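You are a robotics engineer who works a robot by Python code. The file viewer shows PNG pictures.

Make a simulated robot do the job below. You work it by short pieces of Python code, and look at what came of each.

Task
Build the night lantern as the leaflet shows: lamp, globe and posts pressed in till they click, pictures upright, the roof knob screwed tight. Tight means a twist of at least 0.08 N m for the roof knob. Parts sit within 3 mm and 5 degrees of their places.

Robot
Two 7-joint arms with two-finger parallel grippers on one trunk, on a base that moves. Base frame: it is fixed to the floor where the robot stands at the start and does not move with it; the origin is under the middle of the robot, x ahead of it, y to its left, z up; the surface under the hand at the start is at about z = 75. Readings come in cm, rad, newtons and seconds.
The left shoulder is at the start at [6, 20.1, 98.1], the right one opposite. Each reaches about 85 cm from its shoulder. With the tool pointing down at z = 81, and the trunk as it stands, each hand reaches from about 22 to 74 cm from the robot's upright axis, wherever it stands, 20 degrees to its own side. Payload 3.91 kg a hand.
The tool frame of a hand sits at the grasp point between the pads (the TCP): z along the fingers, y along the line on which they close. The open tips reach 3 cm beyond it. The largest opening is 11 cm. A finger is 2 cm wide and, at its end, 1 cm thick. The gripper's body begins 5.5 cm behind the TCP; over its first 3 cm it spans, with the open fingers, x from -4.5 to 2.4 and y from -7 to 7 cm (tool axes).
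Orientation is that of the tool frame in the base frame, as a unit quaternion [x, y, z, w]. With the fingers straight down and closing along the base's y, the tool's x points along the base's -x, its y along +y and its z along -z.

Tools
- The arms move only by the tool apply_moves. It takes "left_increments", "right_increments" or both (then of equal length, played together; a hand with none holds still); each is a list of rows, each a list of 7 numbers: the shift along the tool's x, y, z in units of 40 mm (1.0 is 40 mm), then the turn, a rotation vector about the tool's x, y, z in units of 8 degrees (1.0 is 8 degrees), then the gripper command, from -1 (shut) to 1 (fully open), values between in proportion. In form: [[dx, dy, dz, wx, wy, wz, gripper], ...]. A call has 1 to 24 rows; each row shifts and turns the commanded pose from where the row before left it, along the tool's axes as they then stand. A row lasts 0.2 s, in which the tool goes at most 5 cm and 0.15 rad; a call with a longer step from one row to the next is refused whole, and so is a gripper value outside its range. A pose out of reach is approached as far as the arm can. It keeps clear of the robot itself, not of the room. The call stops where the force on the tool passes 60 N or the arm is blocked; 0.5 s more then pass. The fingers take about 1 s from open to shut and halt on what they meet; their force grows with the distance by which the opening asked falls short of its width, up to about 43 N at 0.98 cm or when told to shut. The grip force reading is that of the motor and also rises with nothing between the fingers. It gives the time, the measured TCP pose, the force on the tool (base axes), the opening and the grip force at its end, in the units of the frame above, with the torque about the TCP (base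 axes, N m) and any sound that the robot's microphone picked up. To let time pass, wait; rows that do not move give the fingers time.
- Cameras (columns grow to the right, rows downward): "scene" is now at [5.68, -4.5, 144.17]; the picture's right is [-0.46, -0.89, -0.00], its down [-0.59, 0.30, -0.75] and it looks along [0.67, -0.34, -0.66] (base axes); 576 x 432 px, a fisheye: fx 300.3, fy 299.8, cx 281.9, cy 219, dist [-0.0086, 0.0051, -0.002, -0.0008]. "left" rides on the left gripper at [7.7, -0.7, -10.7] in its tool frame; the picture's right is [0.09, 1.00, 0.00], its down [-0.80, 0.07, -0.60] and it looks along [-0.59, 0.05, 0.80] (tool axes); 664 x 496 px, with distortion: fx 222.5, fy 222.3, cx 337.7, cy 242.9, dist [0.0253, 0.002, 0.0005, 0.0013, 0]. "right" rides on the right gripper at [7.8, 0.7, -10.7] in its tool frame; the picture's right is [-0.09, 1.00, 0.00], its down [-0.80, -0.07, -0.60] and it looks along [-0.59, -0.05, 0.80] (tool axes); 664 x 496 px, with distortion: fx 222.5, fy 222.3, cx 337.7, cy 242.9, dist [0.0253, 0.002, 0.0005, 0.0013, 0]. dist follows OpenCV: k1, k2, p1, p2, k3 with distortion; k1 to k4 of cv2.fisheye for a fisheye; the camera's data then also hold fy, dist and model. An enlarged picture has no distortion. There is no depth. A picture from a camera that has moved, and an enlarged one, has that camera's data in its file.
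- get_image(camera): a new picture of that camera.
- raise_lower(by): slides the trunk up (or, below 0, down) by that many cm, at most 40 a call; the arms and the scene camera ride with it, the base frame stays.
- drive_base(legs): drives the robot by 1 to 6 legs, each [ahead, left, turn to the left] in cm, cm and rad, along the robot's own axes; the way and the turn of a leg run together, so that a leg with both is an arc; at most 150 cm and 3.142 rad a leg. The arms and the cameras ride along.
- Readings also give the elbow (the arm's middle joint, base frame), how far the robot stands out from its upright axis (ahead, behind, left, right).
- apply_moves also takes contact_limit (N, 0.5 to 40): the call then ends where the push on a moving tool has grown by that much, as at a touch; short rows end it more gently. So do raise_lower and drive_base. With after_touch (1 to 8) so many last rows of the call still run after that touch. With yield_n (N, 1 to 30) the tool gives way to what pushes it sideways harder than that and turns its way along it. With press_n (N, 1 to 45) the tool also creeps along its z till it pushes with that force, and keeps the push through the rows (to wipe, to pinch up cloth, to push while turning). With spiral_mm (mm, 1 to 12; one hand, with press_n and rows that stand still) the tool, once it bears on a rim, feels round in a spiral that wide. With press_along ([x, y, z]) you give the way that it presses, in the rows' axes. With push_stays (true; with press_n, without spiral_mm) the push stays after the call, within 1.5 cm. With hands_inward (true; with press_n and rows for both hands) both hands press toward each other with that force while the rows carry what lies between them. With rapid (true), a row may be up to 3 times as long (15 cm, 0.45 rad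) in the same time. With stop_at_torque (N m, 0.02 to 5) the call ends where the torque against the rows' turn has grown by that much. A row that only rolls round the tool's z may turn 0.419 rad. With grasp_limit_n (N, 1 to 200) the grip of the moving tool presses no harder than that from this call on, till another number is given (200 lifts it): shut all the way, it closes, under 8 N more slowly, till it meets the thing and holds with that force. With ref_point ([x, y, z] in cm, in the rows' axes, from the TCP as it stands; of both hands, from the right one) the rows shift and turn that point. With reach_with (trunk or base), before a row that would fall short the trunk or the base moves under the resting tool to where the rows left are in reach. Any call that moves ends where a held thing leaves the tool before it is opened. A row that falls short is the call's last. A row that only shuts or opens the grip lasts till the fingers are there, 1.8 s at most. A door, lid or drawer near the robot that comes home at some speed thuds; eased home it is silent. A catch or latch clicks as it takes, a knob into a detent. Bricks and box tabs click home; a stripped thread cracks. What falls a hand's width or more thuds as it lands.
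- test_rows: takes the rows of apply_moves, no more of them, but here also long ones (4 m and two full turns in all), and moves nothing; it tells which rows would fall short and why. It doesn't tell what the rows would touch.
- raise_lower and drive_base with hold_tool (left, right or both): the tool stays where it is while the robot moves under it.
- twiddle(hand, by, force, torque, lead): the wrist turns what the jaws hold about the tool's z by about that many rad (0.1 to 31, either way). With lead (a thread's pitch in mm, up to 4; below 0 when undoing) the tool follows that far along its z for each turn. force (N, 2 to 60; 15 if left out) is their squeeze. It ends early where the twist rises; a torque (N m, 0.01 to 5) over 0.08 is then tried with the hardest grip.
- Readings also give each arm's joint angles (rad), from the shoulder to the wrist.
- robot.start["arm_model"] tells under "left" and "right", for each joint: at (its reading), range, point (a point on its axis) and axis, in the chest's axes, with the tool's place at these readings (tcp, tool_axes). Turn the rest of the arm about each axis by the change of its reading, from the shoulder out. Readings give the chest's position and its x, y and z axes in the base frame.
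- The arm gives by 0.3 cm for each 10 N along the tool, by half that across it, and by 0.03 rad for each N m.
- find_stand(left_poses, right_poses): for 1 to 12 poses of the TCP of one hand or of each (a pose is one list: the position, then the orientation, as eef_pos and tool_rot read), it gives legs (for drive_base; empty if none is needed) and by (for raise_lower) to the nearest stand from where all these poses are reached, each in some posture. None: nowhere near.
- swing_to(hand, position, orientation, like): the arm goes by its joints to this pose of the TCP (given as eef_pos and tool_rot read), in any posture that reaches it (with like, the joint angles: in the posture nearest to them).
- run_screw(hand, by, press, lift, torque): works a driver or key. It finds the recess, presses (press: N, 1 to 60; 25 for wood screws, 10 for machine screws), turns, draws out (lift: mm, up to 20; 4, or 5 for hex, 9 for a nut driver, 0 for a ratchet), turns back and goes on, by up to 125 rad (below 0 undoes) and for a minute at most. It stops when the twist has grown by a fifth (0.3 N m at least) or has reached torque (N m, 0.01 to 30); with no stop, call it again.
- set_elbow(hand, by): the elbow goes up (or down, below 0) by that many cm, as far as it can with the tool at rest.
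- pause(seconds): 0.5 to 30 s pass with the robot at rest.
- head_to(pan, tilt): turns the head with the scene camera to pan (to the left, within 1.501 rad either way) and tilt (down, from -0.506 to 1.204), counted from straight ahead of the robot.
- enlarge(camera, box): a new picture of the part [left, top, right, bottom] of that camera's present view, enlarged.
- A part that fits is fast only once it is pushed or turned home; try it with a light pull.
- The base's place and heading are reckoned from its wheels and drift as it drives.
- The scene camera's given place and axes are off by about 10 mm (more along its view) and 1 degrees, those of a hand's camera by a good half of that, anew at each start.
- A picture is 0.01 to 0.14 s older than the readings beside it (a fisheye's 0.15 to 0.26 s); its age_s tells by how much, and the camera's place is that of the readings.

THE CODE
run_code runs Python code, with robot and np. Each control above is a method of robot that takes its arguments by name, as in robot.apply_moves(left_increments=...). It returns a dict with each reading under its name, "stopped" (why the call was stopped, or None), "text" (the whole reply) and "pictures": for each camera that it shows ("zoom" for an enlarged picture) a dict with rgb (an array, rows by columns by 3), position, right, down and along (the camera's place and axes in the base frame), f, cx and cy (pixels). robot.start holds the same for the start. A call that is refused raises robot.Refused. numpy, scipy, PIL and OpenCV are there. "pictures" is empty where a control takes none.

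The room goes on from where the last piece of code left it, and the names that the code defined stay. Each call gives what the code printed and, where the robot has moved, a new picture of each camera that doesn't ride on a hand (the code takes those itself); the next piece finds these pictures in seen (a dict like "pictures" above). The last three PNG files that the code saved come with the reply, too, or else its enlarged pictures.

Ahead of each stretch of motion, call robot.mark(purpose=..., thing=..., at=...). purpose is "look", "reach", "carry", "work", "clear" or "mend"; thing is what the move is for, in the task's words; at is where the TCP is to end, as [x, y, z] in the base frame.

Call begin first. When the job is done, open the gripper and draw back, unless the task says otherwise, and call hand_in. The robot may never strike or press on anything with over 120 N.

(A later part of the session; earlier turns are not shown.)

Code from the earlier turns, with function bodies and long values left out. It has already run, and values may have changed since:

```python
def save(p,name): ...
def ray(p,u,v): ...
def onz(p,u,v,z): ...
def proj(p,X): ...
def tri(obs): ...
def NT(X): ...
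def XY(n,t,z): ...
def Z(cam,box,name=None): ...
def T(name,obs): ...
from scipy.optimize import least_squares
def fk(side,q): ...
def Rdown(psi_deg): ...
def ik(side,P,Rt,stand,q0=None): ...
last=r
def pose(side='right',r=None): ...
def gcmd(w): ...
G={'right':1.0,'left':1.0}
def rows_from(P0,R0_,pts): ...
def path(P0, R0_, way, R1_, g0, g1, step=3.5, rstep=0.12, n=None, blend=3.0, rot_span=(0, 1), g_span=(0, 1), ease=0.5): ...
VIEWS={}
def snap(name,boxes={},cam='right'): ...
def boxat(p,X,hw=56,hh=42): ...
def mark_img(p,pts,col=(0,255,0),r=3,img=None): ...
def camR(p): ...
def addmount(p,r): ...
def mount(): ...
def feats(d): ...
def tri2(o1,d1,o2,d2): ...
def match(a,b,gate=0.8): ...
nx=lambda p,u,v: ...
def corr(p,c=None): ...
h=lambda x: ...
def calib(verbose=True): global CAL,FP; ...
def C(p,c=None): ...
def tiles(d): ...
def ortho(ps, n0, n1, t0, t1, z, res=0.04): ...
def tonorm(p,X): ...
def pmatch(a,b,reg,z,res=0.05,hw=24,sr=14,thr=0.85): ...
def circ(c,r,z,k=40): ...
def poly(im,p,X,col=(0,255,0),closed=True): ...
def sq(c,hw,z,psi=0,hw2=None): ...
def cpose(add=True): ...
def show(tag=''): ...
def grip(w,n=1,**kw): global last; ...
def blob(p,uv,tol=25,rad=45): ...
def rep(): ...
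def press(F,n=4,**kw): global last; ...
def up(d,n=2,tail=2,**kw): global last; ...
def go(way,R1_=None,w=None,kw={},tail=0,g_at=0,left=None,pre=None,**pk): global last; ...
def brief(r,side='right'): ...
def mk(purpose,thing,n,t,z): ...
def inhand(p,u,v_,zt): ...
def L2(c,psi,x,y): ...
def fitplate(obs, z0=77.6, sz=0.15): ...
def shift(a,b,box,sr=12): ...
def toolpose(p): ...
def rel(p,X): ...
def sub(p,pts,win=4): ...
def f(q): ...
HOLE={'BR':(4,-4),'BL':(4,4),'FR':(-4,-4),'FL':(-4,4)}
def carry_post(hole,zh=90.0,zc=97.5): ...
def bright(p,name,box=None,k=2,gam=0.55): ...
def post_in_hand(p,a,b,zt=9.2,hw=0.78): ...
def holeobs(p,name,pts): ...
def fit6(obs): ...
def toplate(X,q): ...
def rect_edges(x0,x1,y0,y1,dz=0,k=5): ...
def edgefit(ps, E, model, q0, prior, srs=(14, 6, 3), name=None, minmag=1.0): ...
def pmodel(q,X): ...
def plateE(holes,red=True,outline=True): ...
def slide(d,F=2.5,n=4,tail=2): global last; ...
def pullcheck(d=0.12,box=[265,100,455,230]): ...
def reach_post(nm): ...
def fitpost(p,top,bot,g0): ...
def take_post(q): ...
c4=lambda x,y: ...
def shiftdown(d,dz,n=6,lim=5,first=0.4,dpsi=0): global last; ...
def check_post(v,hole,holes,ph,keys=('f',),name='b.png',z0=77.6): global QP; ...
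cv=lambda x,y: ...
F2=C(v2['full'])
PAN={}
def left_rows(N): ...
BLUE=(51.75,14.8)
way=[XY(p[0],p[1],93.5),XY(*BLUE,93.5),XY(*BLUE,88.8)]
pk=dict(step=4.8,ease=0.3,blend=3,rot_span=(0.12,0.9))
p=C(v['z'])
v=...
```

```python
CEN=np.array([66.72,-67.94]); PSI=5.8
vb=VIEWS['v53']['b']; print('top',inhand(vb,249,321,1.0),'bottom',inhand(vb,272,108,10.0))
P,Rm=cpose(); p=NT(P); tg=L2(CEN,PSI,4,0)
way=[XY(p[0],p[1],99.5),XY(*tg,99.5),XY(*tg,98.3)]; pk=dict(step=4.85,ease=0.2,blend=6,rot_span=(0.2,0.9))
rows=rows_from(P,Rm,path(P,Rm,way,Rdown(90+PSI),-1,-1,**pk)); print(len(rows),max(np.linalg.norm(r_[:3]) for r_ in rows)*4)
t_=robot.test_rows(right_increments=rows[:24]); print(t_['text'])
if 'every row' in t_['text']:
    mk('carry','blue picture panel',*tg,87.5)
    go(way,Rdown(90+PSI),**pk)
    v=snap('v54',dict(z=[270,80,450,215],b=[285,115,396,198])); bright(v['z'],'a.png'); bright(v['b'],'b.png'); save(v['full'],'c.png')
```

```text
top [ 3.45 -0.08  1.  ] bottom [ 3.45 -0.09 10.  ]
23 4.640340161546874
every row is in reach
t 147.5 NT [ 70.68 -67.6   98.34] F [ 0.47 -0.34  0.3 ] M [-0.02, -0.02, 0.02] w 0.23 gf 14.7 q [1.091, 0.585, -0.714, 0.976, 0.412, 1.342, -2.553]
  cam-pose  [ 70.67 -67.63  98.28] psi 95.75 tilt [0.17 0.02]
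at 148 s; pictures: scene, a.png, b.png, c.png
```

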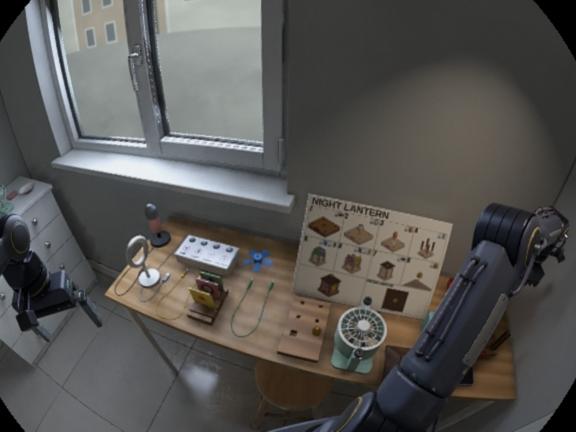

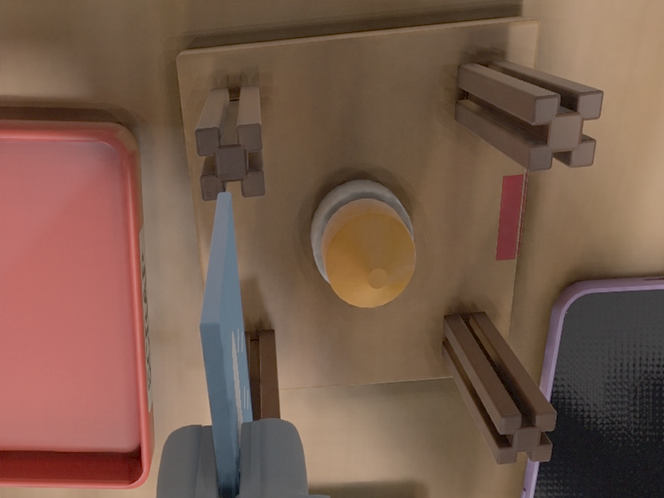

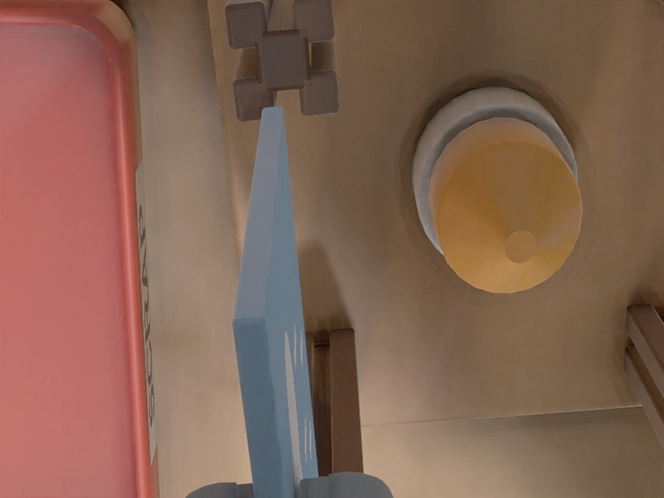

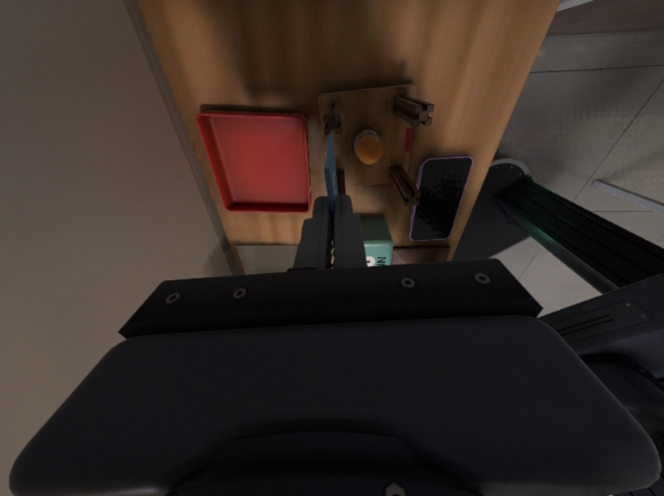

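```python
def topE(names,k=3):
    E=[]
    for nm in names:
        x,y=HOLE[nm]
        for sx in (-1,1):
            for sy in (-1,1):
                for s in np.linspace(0.33,0.68,k):
                    E.append((np.array([x+sx*0.79,y+sy*s,0]),np.array([0,1.,0]))); E.append((np.array([x+sx*s,y+sy*0.79,0]),np.array([1.,0,0])))
                for s in (0.5,0.68):
                    E.append((np.array([x+sx*0.225,y+sy*s,0]),np.array([0,1.,0]))); E.append((np.array([x+sx*s,y+sy*0.225,0]),np.array([1.,0,0])))
    return E
def fittops(obs):
    def f(q): return np.r_[np.concatenate([(proj(C(p),XY(*L2(q[:2],q[2],*HOLE[nm]),q[3]))[0]-[u,v_])/p['f']/0.0012 for p,nm,u,v_ in obs]),(q[3]-86.7)/0.15]
    s=least_squares(f,[*CEN,PSI,86.7]); print('tops',s.x,'res',s.fun); return s.x
def panel_offset(v,q,near,far,corner,zt=10.0):
    # corner: pixel of the panel's near lower corner in picture b
    P,Rm=toolpose(v['full']); c=inhand(v['b'],*corner,zt); cf=c-np.array([7.1,0,0])
    A=NT(P+Rm@c);B=NT(P+Rm@cf); a=L2(q[:2],q[2],*HOLE[near]); b=L2(q[:2],q[2],*HOLE[far]); e=(b-a)/8
    a2,b2=a+0.45*e,b-0.45*e; d=((a2-A[:2])+(b2-B[:2]))/2
    ang=lambda w:np.degrees(np.arctan2(w[1],w[0])); dpsi=(ang(e)-ang((B-A)[:2])+180)%360-180
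    print('near',A,a2,'far',B,b2,'offset',d,'dpsi %.2f'%dpsi,'gap %.2f'%(A[2]-q[3])); return d,dpsi
v=VIEWS['v54']
q=fittops([(v['z'],'BR',231,163),(v['z'],'FR',565,131),(v['z'],'FL',526,439),(v['b'],'BR',284,60)])
QT=edgefit([v['z'],v['b']],topE(['BR','FR','FL']),pmodel,q,lambda q:[(q[3]-86.7)/0.15],srs=(3,2),name='a.png')
d,dpsi=panel_offset(v,QT,'BR','BL',(272,108))
```

```text
tops [ 66.62 -67.85   5.81  86.81] res [-0.07 -0.01  0.42  0.77  0.01 -1.02 -0.37 -0.02  0.74]
edgefit [ 66.64 -67.86   5.76  86.85] n 151 inl 104
near [ 71.14 -71.05  88.28] [ 70.97 -70.99] far [ 70.42 -63.99  88.28] [ 70.26 -63.92] offset [-0.16  0.06] dpsi 0.01 gap 1.43
at 148 s; pictures: a.png
```

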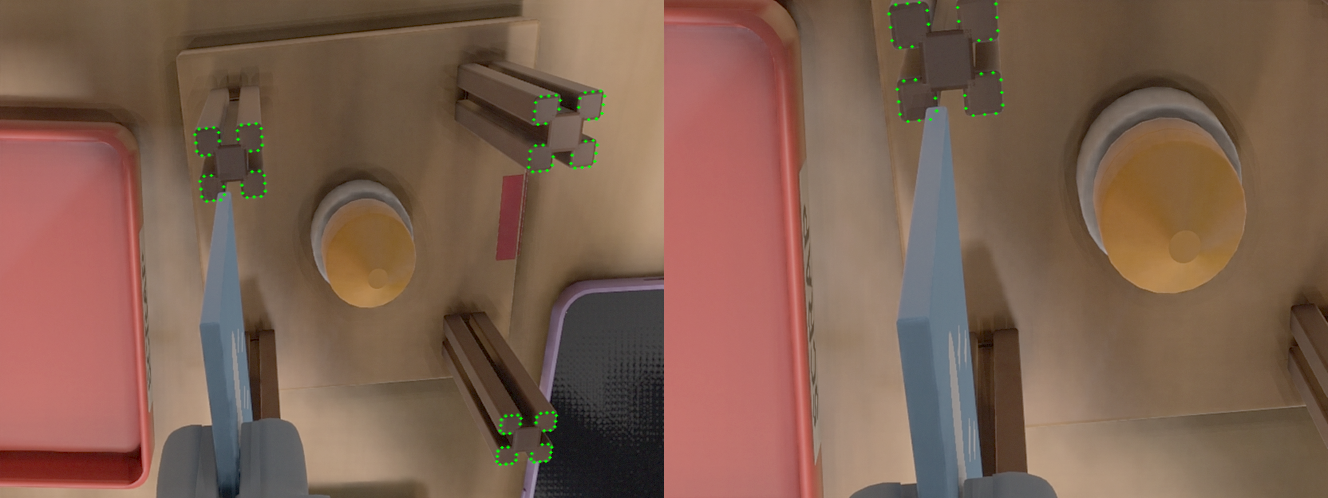

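```python
def lookpanel(nm,names,near,far,corner,zt=10.0,box=[270,80,460,230]):
    global QT
    v=snap(nm,dict(z=box,b=[285,105,396,188])); bright(v['b'],'b.png')
    QT=edgefit([v['z'],v['b']],topE(names),pmodel,QT,lambda q:[(q[3]-86.8)/0.15],srs=(10,5,3,2),name='a.png')
    return v
P,Rm=shiftdown(d,2.3,n=4,lim=2.5,first=0.5)
v=lookpanel('v55',['BR','FR','FL'],'BR','BL',None)
```

```text
t 148.9 NT [ 70.63 -67.55  95.85] F [-2.44  0.36  0.5 ] M [0.06, 0.11, -0.03] w 0.23 gf 14.1 q [1.082, 0.62, -0.735, 1.004, 0.443, 1.3, -2.567]
  cam-pose  [ 70.54 -67.55  95.91] psi 95.55 tilt [-0.11  0.17]
edgefit [ 66.51 -67.87   5.58  86.88] n 160 inl 110
at 149 s; pictures: scene, b.png, a.png
```

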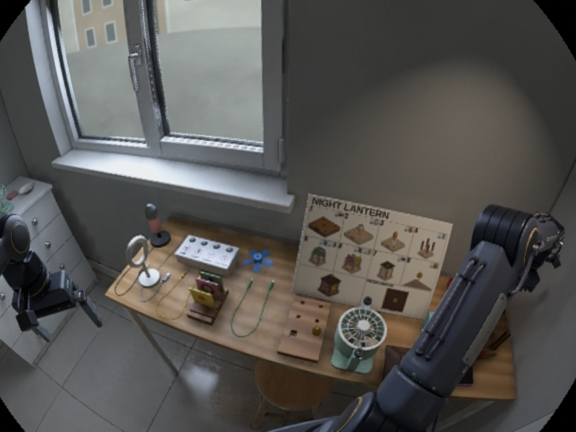

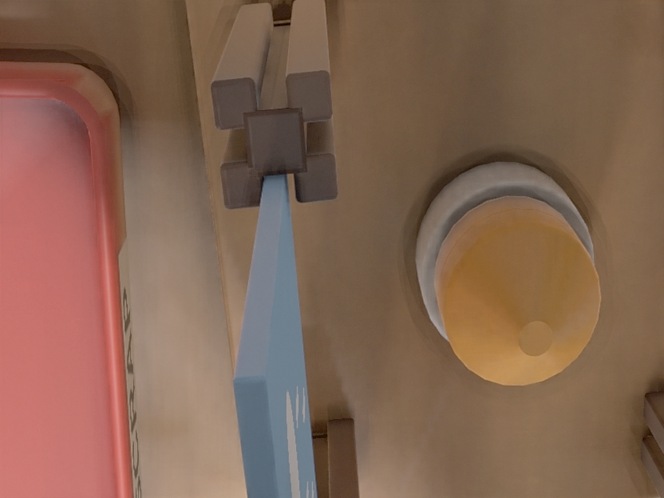

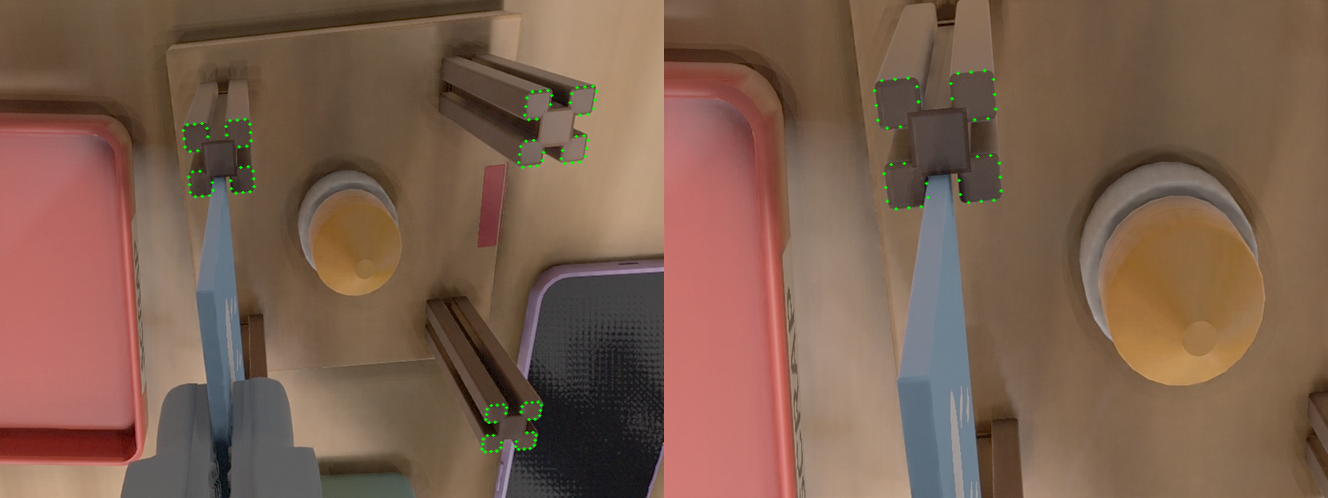

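```python
def slidedown(d,dz,n=6,lim=4,**kw):
    global last
    P,Rm=cpose(); g=G['right']
    pts=[(P+XY(d[0],d[1],-dz*(i+1)/n),Rm,g) for i in range(n)]
    last=robot.apply_moves(right_increments=rows_from(P,Rm,pts),contact_limit=lim,**kw); brief(last); return show()
P,Rm=slidedown((-0.06,0),4.5,n=5,lim=4,yield_n=2)
v=snap('v56',dict(z=[270,90,480,250])); bright(v['z'],'a.png')
```

```text
t 151.0 NT [ 70.69 -67.56  91.29] F [-1.48  0.89 -0.1 ] M [0.09, 0.04, -0.03] w 0.23 gf 14.4 q [1.101, 0.674, -0.702, 1.054, 0.466, 1.197, -2.588]
  cam-pose  [ 70.63 -67.49  91.26] psi 95.63 tilt [-0.    0.22]
at 151 s; pictures: scene, a.png
```

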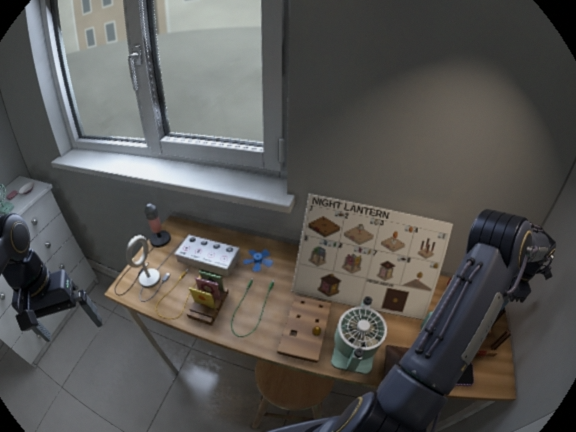

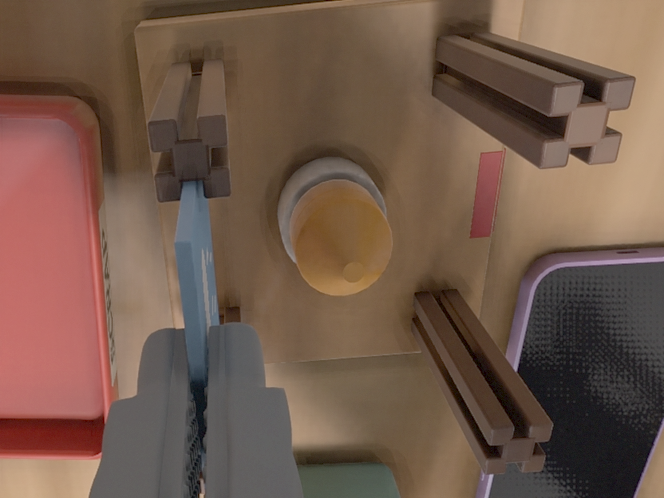

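```python
P,Rm=slidedown((-0.03,0),4.3,n=5,lim=4,yield_n=2)
v=snap('v57',dict(z=[270,90,520,270])); bright(v['z'],'a.png')
```

```text
t 153.4 NT [ 70.51 -67.54  87.28] F [-1.14  1.36  0.8 ] M [0.08, 0.05, -0.04] w 0.23 gf 14.7 q [1.124, 0.731, -0.668, 1.077, 0.485, 1.117, -2.601]
    ["stopped in row 5 (right hand): the force on the tool changed by as much as was asked; the commanded pose now lies on the row's line, as far along as the tool got"]
  cam-pose  [ 70.64 -67.62  87.29] psi 95.66 tilt [-0.    0.09]
at 153 s; pictures: scene, a.png
```

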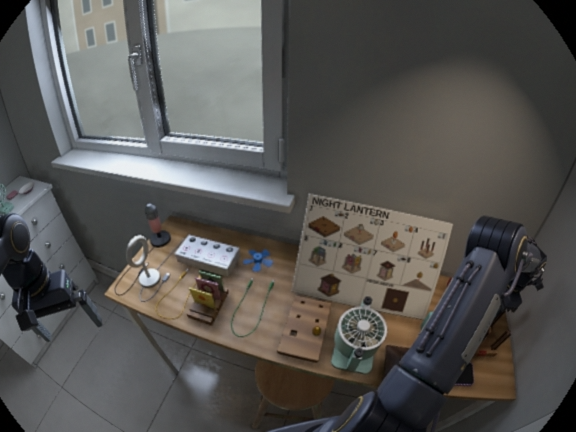

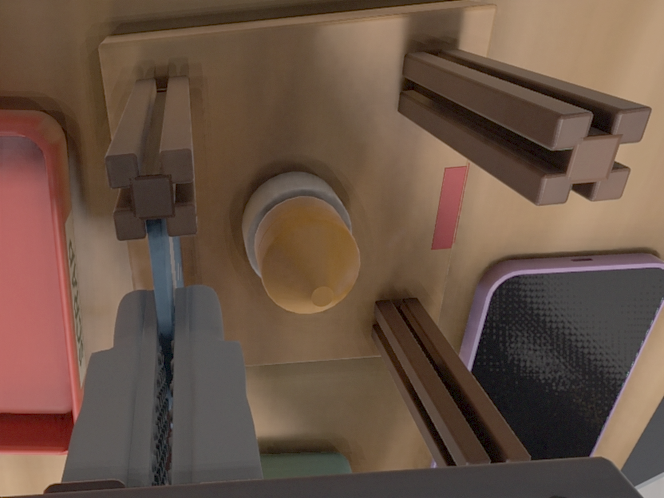

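```python
pl=C(VIEWS['v51']['l'])
for nm,a,b in [('green',(121,166),(263,467)),('pink',(252,155),(366,459))]:
    A,B=NT(onz(pl,*a,84.3)),NT(onz(pl,*b,84.3)); print(nm,A,B,(A+B)/2); PAN[nm]=(A+B)/2
A=NT(onz(pl,456,137,84.3)); print('yellow',A); PAN['yellow']=np.array([*L2(A,92.4,3.55,0),84.3])
print('slots',[NT(onz(pl,*a,76.5))[:2] for a in [(625,28),(505,43),(380,56),(258,68)]])
mk('clear','blue picture panel',70.6,-67.55,87.3); grip(1.6)
def reach_panel(nm,tg,label):
    P,Rm=cpose(); p=NT(P); mk('reach',label,*tg,85.2)
    go([XY(p[0],p[1],93.2),XY(*tg,93.2),XY(*tg,88.6)],Rdown(92.4),step=4.8,ease=0.3,blend=3,rot_span=(0.12,0.9))
reach_panel('green',PAN['green'][:2]+[0.1,0],'green picture panel')
v=snap('v58',dict(z=[270,110,440,260],b=[285,150,396,233])); save(v['z'],'a.png'); save(Z('scene',[445,295,520,370]),'c.png')
```

```text
green [61.65 11.36 84.3 ] [61.41 18.47 84.3 ] [61.53 14.91 84.3 ]
pink [59.11 11.27 84.3 ] [58.85 18.35 84.3 ] [58.98 14.81 84.3 ]
yellow [55.22 11.12 84.3 ]
slots [array([52.3 , 10.56]), array([55.45, 10.77]), array([58.78, 10.92]), array([62.08, 11.06])]
t 154.0 NT [ 70.64 -67.56  87.28] F [-0.1   0.72  0.5 ] M [0.03, 0.02, -0.01] w 1.62 gf 0.0 q [1.124, 0.733, -0.668, 1.073, 0.485, 1.119, -2.599]
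  cam-pose  [ 70.62 -67.5   87.33] psi 95.63 tilt [0.02 0.22]
t 158.8 NT [61.5  15.   88.72] F [ 0.34 -0.29 -0.1 ] M [-0.02, 0.01, 0.0] w 1.62 gf 0.0 q [-0.419, 1.199, -0.634, 0.897, 0.255, 1.19, -0.782]
  cam-pose  [61.41 15.01 88.72] psi 92.44 tilt [ 0.08 -0.05]
at 159 s; pictures: scene, a.png, c.png
```

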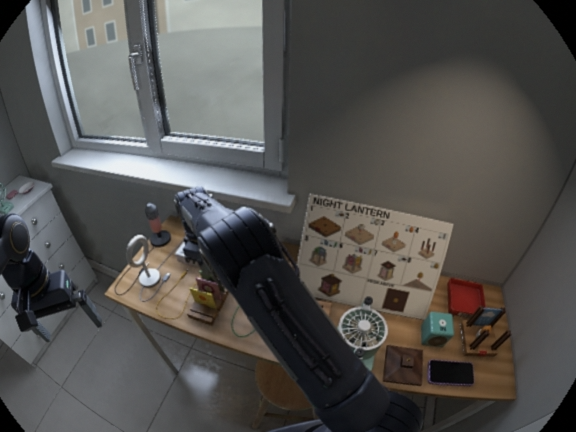

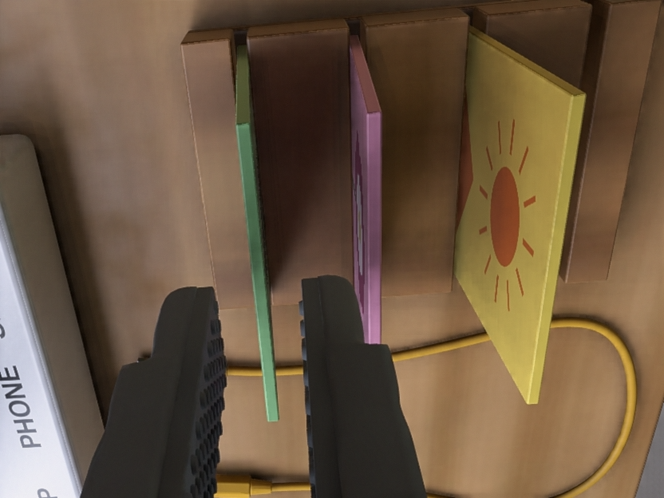

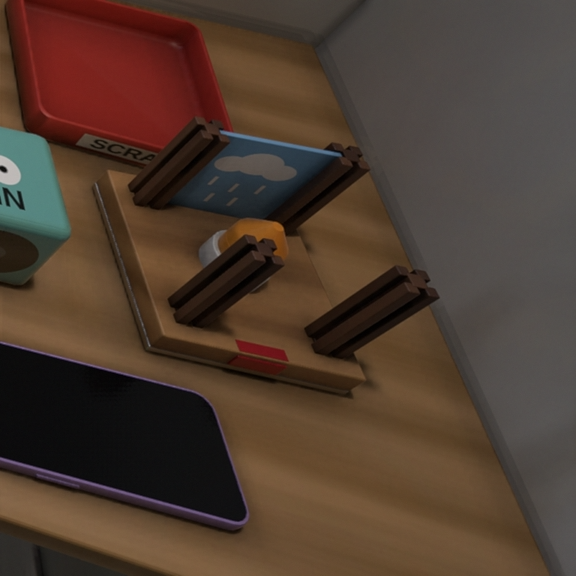

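```python
def panel_target(p,near,far,slot):
    cp=C(p); best=min(np.arange(83.8,84.8,0.02),key=lambda z:abs(np.linalg.norm(onz(cp,*near,z)-onz(cp,*far,z))-7.1))
    A,B=NT(onz(cp,*near,best)),NT(onz(cp,*far,best)); S=NT(onz(cp,*slot,best-7.8)); yaw=np.degrees(np.arctan2(B[1]-A[1],B[0]-A[0]))
    mid=(A+B)/2; lean=S[0]-A[0]; print('top',A,B,'yaw %.2f'%yaw,'slot',S,'lean %.2f'%lean)
    return np.array([mid[0]+0.8*lean-0.06,mid[1],best+0.85]),yaw
def take_panel(tg,yaw):
    go([XY(tg[0]-0.04,tg[1],87.3),XY(*tg)],Rdown(yaw),n=4,blend=0.8)
    if np.linalg.norm(last['right_force'])<3:
        grip(0,grasp_limit_n=15)
    v=snap('hold',dict(z=[270,130,420,270],b=[285,115,396,198])); save(v['b'],'c.png'); return v
tg,yaw=panel_target(VIEWS['v58']['z'],(243,124),(273,421),(240,36)); print(tg)
v=take_panel(tg,92.4); save(v['z'],'a.png')
```

```text
top [61.66 11.31 84.46] [61.37 18.4  84.46] yaw 92.30 slot [61.98 10.96 76.66] lean 0.33
[61.71 14.86 85.31]
t 160.2 NT [61.88 14.74 85.35] F [-0.25  0.33 -0.1 ] M [0.03, -0.02, 0.0] w 1.62 gf 0.0 q [-0.387, 1.246, -0.616, 0.901, 0.258, 1.127, -0.791]
  cam-pose  [61.82 14.85 85.28] psi 92.44 tilt [0.05 0.01]
t 161.5 NT [61.85 14.78 85.3 ] F [ 0.04 -0.09  0.1 ] M [0.03, 0.05, 0.03] w 0.16 gf 39.6 q [-0.386, 1.251, -0.614, 0.894, 0.257, 1.134, -0.789]
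  cam-pose  [61.83 14.76 85.34] psi 92.37 tilt [-0.05 -0.18]
at 161 s; pictures: scene, c.png, a.png
```

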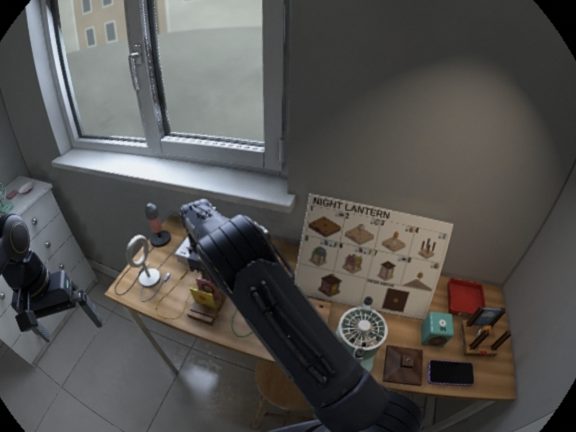

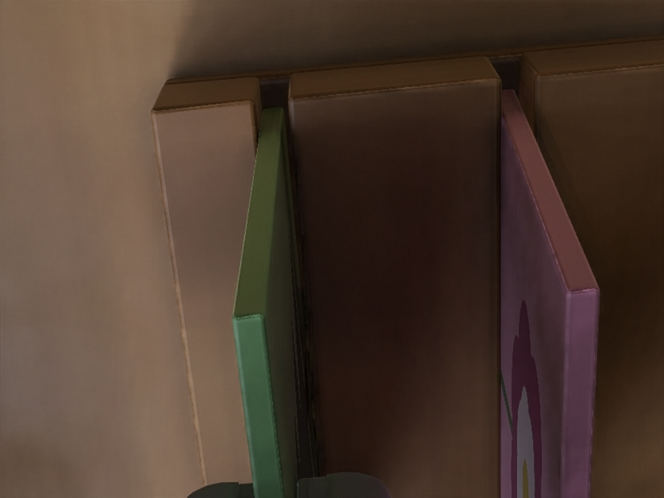

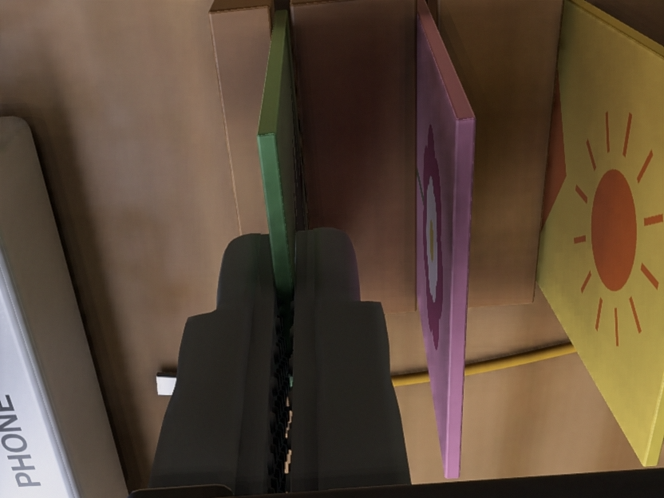

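```python
CEN=np.array([66.66,-67.92]); PSI=5.7
def carry_panel(side,psi,label):
    P,Rm=cpose(); p=NT(P); tg=L2(CEN,PSI,*side)
    way=[XY(p[0],p[1],99.5),XY(*tg,99.5),XY(*tg,98.0)]; pk=dict(step=4.85,ease=0.2,blend=6,rot_span=(0.2,0.9))
    rows=rows_from(P,Rm,path(P,Rm,way,Rdown(psi),-1,-1,**pk)); print(len(rows),max(np.linalg.norm(r_[:3]) for r_ in rows)*4)
    t_=robot.test_rows(right_increments=rows[:24]); print(t_['text'])
    if 'every row' in t_['text']:
        mk('carry',label,*tg,87.3); go(way,Rdown(psi),**pk); return True
vb=VIEWS['hold']['b']; print('top',inhand(vb,248,317,1.0),'bottom',inhand(vb,272,109,10.0))
if carry_panel((0,4),PSI,'green picture panel'):
    v=snap('v59',dict(z=[210,80,390,215],b=[285,115,396,198])); bright(v['z'],'a.png'); bright(v['b'],'b.png')
```

```text
top [ 3.48 -0.08  1.  ] bottom [ 3.43 -0.09 10.  ]
21 4.814570944915996
every row is in reach
t 166.3 NT [ 66.36 -63.95  97.44] F [ 0.02  0.45 -0.4 ] M [0.0, -0.03, -0.01] w 0.21 gf 15.1 q [0.784, 0.529, -1.079, 1.292, 0.546, 1.244, -1.117]
  cam-pose  [ 66.42 -64.03  97.59] psi 5.67 tilt [-0.02  0.3 ]
at 166 s; pictures: scene, a.png, b.png
```

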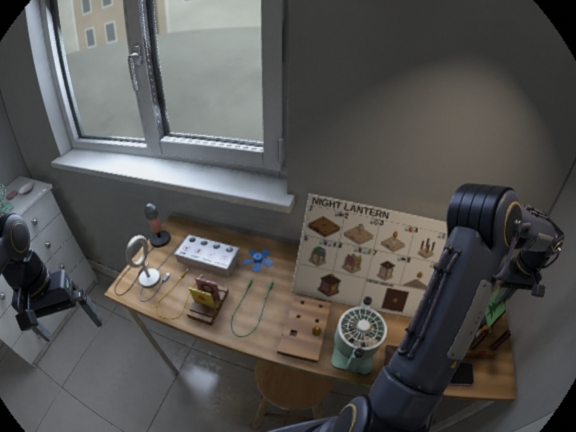

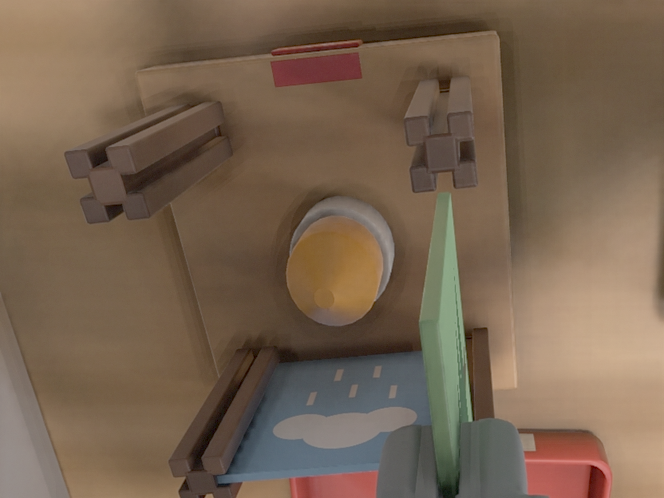

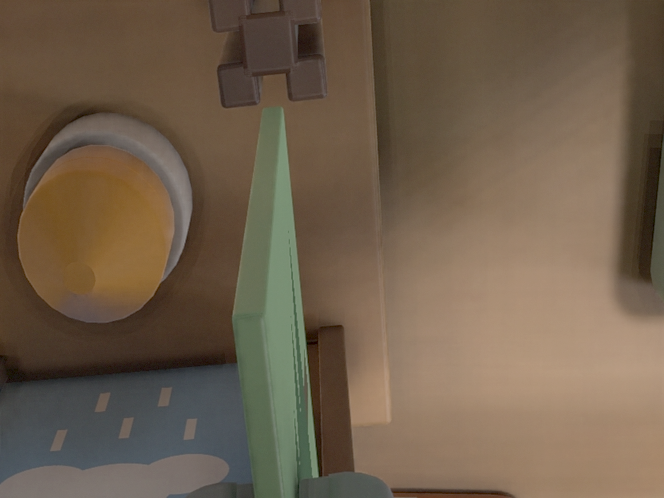

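```python
v=VIEWS['v59']
q=fittops([(v['z'],'FL',442,152),(v['z'],'FR',107,185),(v['z'],'BR',201,482),(v['b'],'FL',269,44)])
v['z2']=Z('right',[210,90,390,235])
QT=edgefit([v['z'],v['z2'],v['b']],topE(['FL','FR','BR']),pmodel,q,lambda q:[(q[3]-86.8)/0.15],srs=(3,2),name='a.png')
d,dpsi=panel_offset(v,QT,'FL','BL',(272,109)); print(NT(last['right_elbow']))
```

```text
tops [ 66.66 -68.03   5.78  86.9 ] res [-0.23  0.87 -0.18  0.17  0.35 -0.74  0.13 -0.58  1.35]
edgefit [ 66.67 -68.04   5.82  86.89] n 253 inl 194
near [ 63.01 -64.41  87.59] [ 62.73 -64.43] far [ 70.08 -63.7   87.59] [ 69.79 -63.71] offset [-0.28 -0.01] dpsi 0.15 gap 0.70
[ 50.79 -38.99 128.32]
at 166 s; pictures: a.png
```

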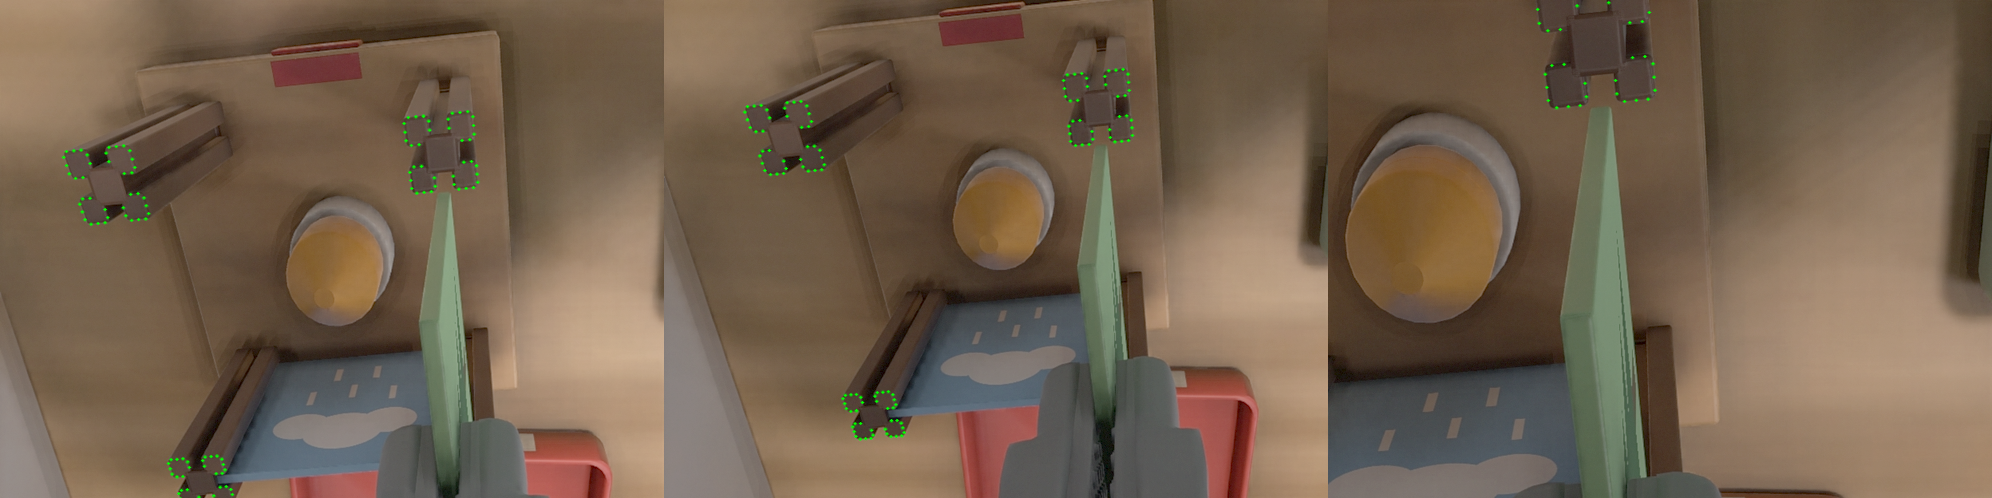

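```python
def insert_panel(d,dpsi,gap,nm,box):
    P0,_=cpose()
    P,Rm=shiftdown(d,gap+1.0,n=3,lim=2.5,first=min(0.4,gap*0.25),dpsi=dpsi)
    v=snap(nm,dict(z=box,b=[285,105,396,188])); bright(v['b'],'b.png'); bright(v['z'],'a.png')
    return (P0[2]-P[2])-gap
dep=insert_panel(d,dpsi,0.7,'v60',[200,80,390,235]); print('depth',dep)
```

```text
t 167.7 NT [ 66.26 -64.1   96.47] F [ 0.5   0.11 -0.7 ] M [-0.01, -0.01, -0.02] w 0.21 gf 14.8 q [0.798, 0.538, -1.065, 1.309, 0.553, 1.218, -1.129]
    ["stopped in row 4 (right hand): the force on the tool changed by as much as was asked; the commanded pose now lies on the row's line, as far along as the tool got"]
  cam-pose  [ 66.16 -64.04  96.69] psi 5.63 tilt [0.04 0.34]
depth 0.20435358498365308
at 168 s; pictures: scene, b.png, a.png
```

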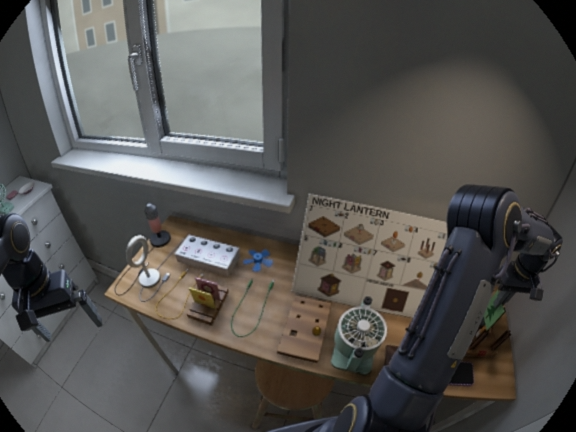

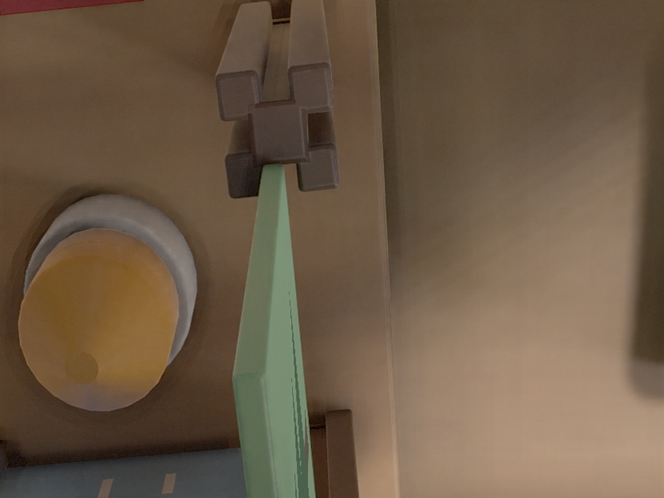

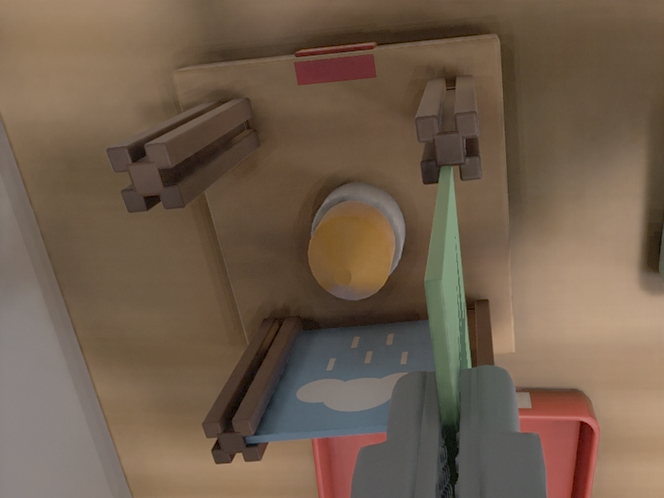

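```python
v=VIEWS['v60']
q=fittops([(v['z'],'FL',449,148),(v['z'],'FR',146,178),(v['z'],'BR',232,444),(v['b'],'FL',279,132)])
QT=edgefit([v['z'],v['b']],topE(['FL','FR','BR']),pmodel,q,lambda q:[(q[3]-86.8)/0.15],srs=(3,2),name='a.png')
d,dpsi=panel_offset(v,QT,'FL','BL',(272,165.5),zt=9.85); bright(v['b'],'b.png',(200,90,366,215),4)
```

```text
tops [ 66.62 -67.87   5.96  87.02] res [ 0.57  0.57 -0.99  1.    0.57 -2.1  -0.05 -0.1   2.12]
edgefit [ 66.62 -67.89   5.86  87.  ] n 158 inl 119
near [ 62.69 -64.41  86.83] [ 62.68 -64.27] far [ 69.76 -63.71  86.84] [ 69.75 -63.55] offset [-0.01  0.15] dpsi 0.23 gap -0.16
at 168 s; pictures: a.png, b.png
```

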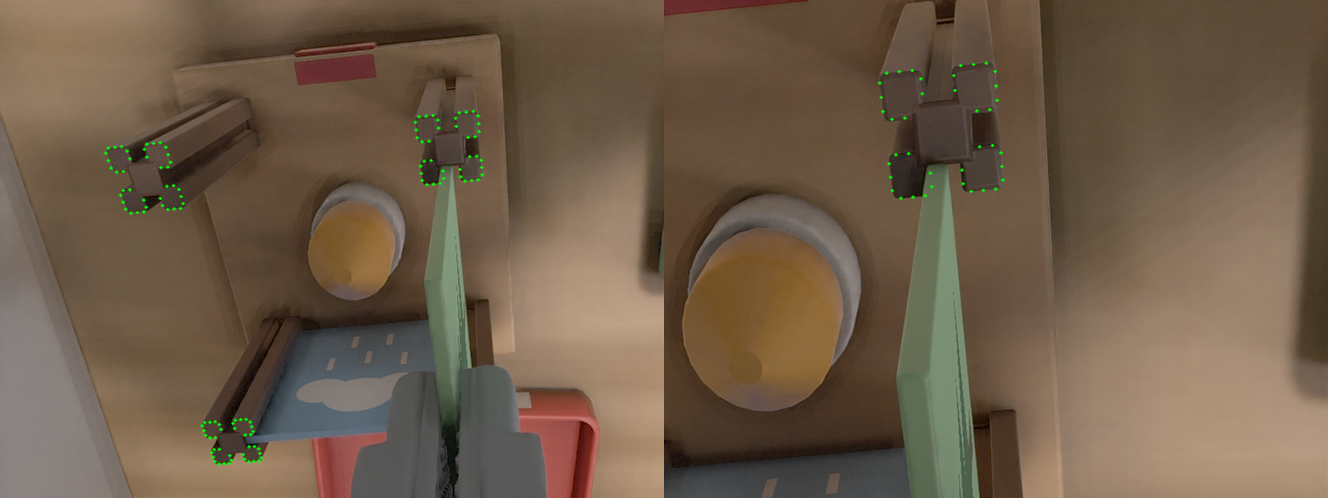

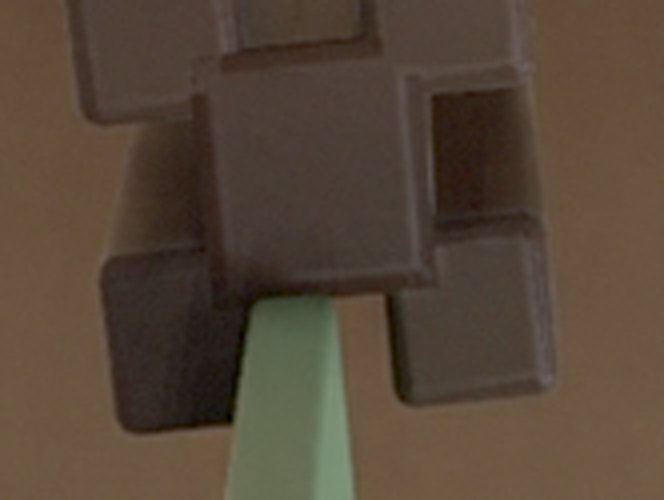

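```python
P0,_=cpose()
P,Rm=shiftdown((0.02,0.14),1.2,n=3,lim=2.5,first=0.0,dpsi=0.2)
v=snap('v61',dict(z=[200,80,390,235],b=[285,105,396,188])); bright(v['b'],'b.png')
if not last['stopped']:
    P,Rm=slidedown((0,0),8.7,n=9,lim=4,yield_n=2)
    v=snap('v62',dict(z=[150,90,400,270])); bright(v['z'],'a.png')
```

```text
t 169.1 NT [ 66.14 -63.86  95.87] F [ 2.05 -0.2   0.3 ] M [-0.07, -0.11, -0.01] w 0.21 gf 14.8 q [0.798, 0.536, -1.054, 1.33, 0.557, 1.192, -1.143]
    ["stopped in row 4 (right hand): the force on the tool changed by as much as was asked; the commanded pose now lies on the row's line, as far along as the tool got"]
  cam-pose  [ 66.08 -63.92  95.85] psi 6.03 tilt [0.4  0.31]
at 169 s; pictures: scene, b.png
```

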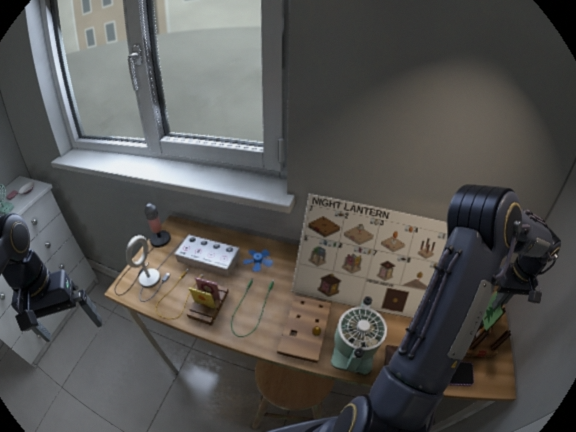

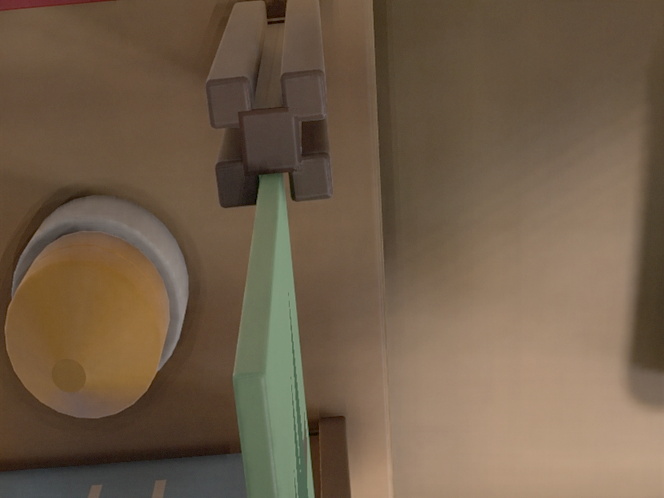

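```python
P,Rm=slidedown((0.1,0),8.9,n=9,lim=4,yield_n=2)
v=snap('v62',dict(z=[150,90,400,270])); bright(v['z'],'a.png')
```

```text
t 173.3 NT [ 66.24 -63.89  87.32] F [1.43 0.73 0.7 ] M [-0.01, -0.08, -0.03] w 0.21 gf 14.7 q [0.894, 0.668, -0.939, 1.384, 0.653, 1.023, -1.203]
    ["stopped in row 9 (right hand): the force on the tool changed by as much as was asked; the commanded pose now lies on the row's line, as far along as the tool got"]
  cam-pose  [ 66.11 -63.91  87.36] psi 5.99 tilt [0.02 0.3 ]
at 173 s; pictures: scene, a.png
```

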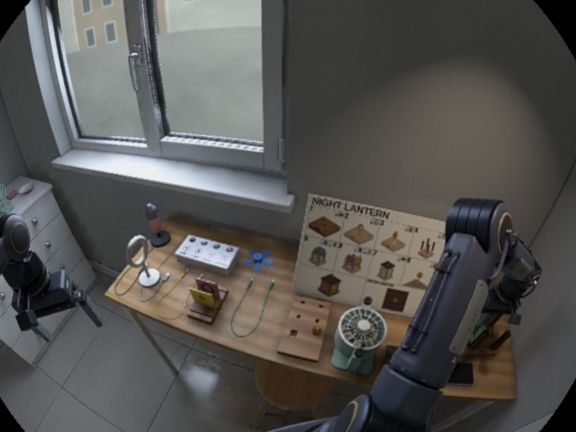

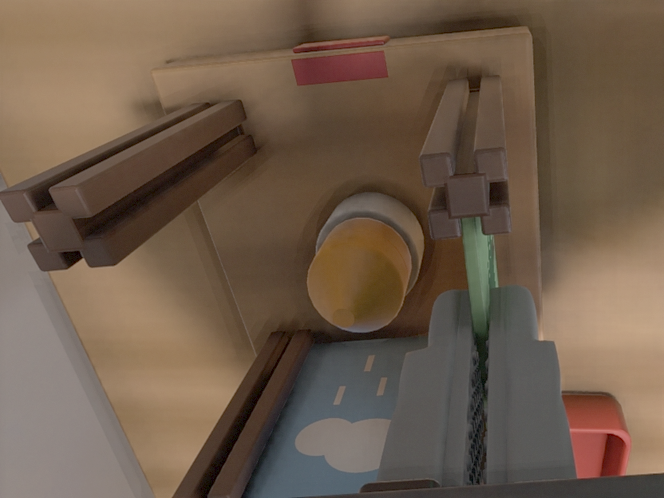

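```python
mk('clear','green picture panel',66.15,-63.9,87.3); grip(1.6)
def reach_panel(tg,label,psi):
    P,Rm=cpose(); p=NT(P)
    way=[XY(p[0],p[1],93.2),XY(*tg,93.2),XY(*tg,88.6)]; pk=dict(step=4.8,ease=0.3,blend=3,rot_span=(0.12,0.9))
    rows=rows_from(P,Rm,path(P,Rm,way,Rdown(psi),0,0,**pk)); t_=robot.test_rows(right_increments=rows[:24]); print(len(rows),t_['text'])
    if 'every row' in t_['text']:
        mk('reach',label,*tg,85.2); go(way,Rdown(psi),**pk); return True
if reach_panel(PAN['pink'][:2]+[-0.15,0],'pink picture panel',-87.6):
    v=snap('v63',dict(z=[250,110,420,260])); save(v['z'],'a.png'); save(Z('scene',[445,295,520,370]),'c.png')
```

```text
t 174.1 NT [ 66.24 -63.88  87.3 ] F [ 0.67 -0.8  -0.4 ] M [0.0, 0.03, 0.01] w 1.66 gf 0.1 q [0.894, 0.67, -0.939, 1.384, 0.651, 1.023, -1.201]
  cam-pose  [ 66.13 -63.9   87.34] psi 5.99 tilt [-0.07  0.28]
21 every row is in reach
t 179.4 NT [58.81 14.62 88.89] F [-0.12 -0.49  0.5 ] M [-0.01, 0.03, 0.0] w 1.66 gf 0.0 q [-0.682, 1.443, -1.349, 1.025, 1.002, 1.344, 2.063]
  cam-pose  [58.84 14.61 88.8 ] psi -87.54 tilt [0.45 0.07]
at 179 s; pictures: scene, a.png, c.png
```

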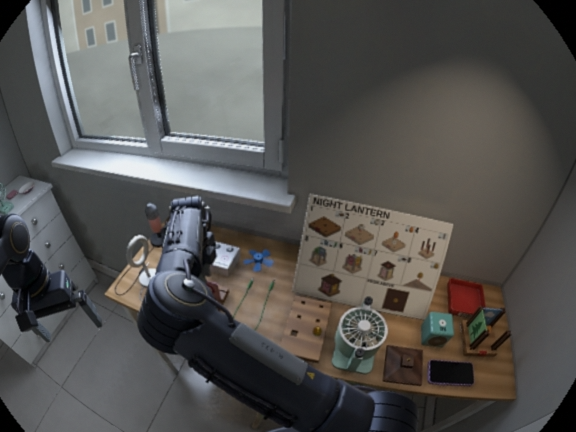

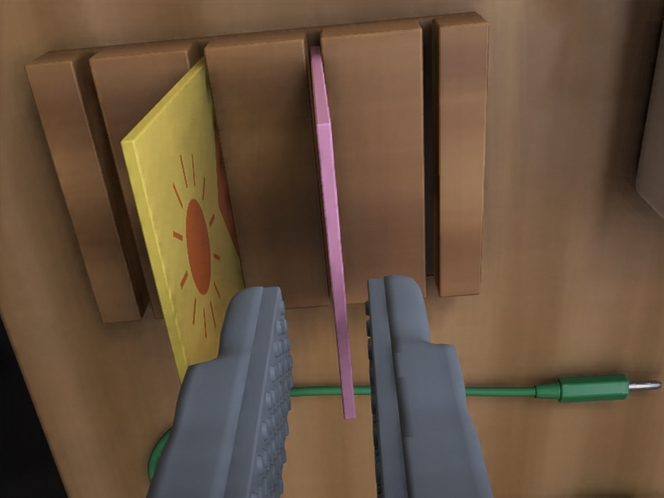

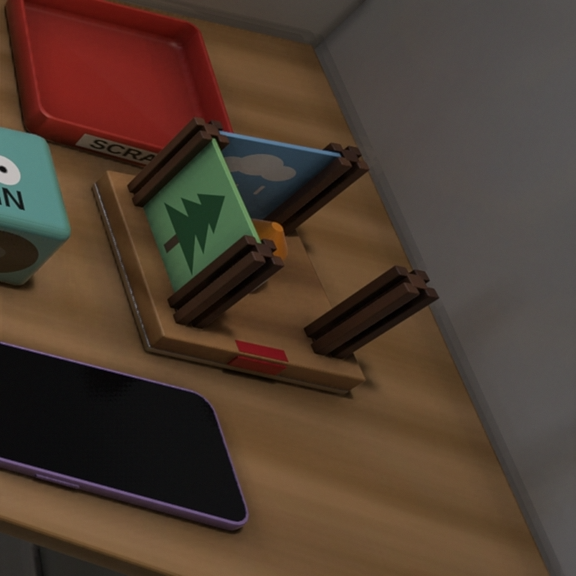

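```python
print('elbow',NT(last['right_elbow']),NT(last['left_elbow']),NT(last['left_eef_pos']))
def panel_target(p,near,far,slot,sg=1):
    cp=C(p); best=min(np.arange(83.8,84.8,0.02),key=lambda z:abs(np.linalg.norm(onz(cp,*near,z)-onz(cp,*far,z))-7.1))
    A,B=NT(onz(cp,*near,best)),NT(onz(cp,*far,best)); S=NT(onz(cp,*slot,best-7.8)); yaw=np.degrees(np.arctan2(B[1]-A[1],B[0]-A[0]))
    mid=(A+B)/2; lean=S[0]-A[0]; print('top',A,B,'yaw %.2f'%yaw,'slot',S,'lean %.2f'%lean)
    return np.array([mid[0]+0.8*lean-0.06*sg,mid[1],best+0.85]),yaw
tg,yaw=panel_target(VIEWS['v63']['z'],(323,125),(350,418),(313,36),-1); print(tg)
def take_panel(tg,yaw):
    go([XY(tg[0],tg[1],87.3),XY(*tg)],Rdown(yaw),n=4,blend=0.8)
    if np.linalg.norm(last['right_force'])<3:
        grip(0,grasp_limit_n=15)
    v=snap('hold',dict(z=[270,130,420,270],b=[285,115,396,198])); save(v['b'],'c.png'); return v
v=take_panel(tg,-87.6); print('elbow',NT(last['right_elbow']))
```

```text
elbow [ 32.37  -1.19 116.3 ] [ -2.45   6.94 136.95] [ 24.03  22.08 108.69]
top [58.9  18.22 84.3 ] [59.2  11.13 84.3 ] yaw -87.58 slot [58.56 18.63 76.5 ] lean -0.33
[58.84 14.67 85.15]
t 180.7 NT [58.6  14.75 84.77] F [-0.24 -0.21  0.  ] M [0.02, 0.0, 0.01] w 1.66 gf 0.0 q [-0.653, 1.496, -1.304, 1.019, 1.019, 1.283, 2.063]
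  cam-pose  [58.67 14.71 84.9 ] psi -87.47 tilt [-0.2  -0.21]
t 181.8 NT [58.57 14.77 84.8 ] F [-0.03  0.31 -0.3 ] M [-0.04, 0.0, 0.03] w 0.2 gf 40.0 q [-0.653, 1.497, -1.304, 1.014, 1.016, 1.288, 2.066]
  cam-pose  [58.57 14.79 84.89] psi -87.45 tilt [-0.23 -0.52]
elbow [ 33.    -0.5  114.44]
at 182 s; pictures: scene, c.png
```

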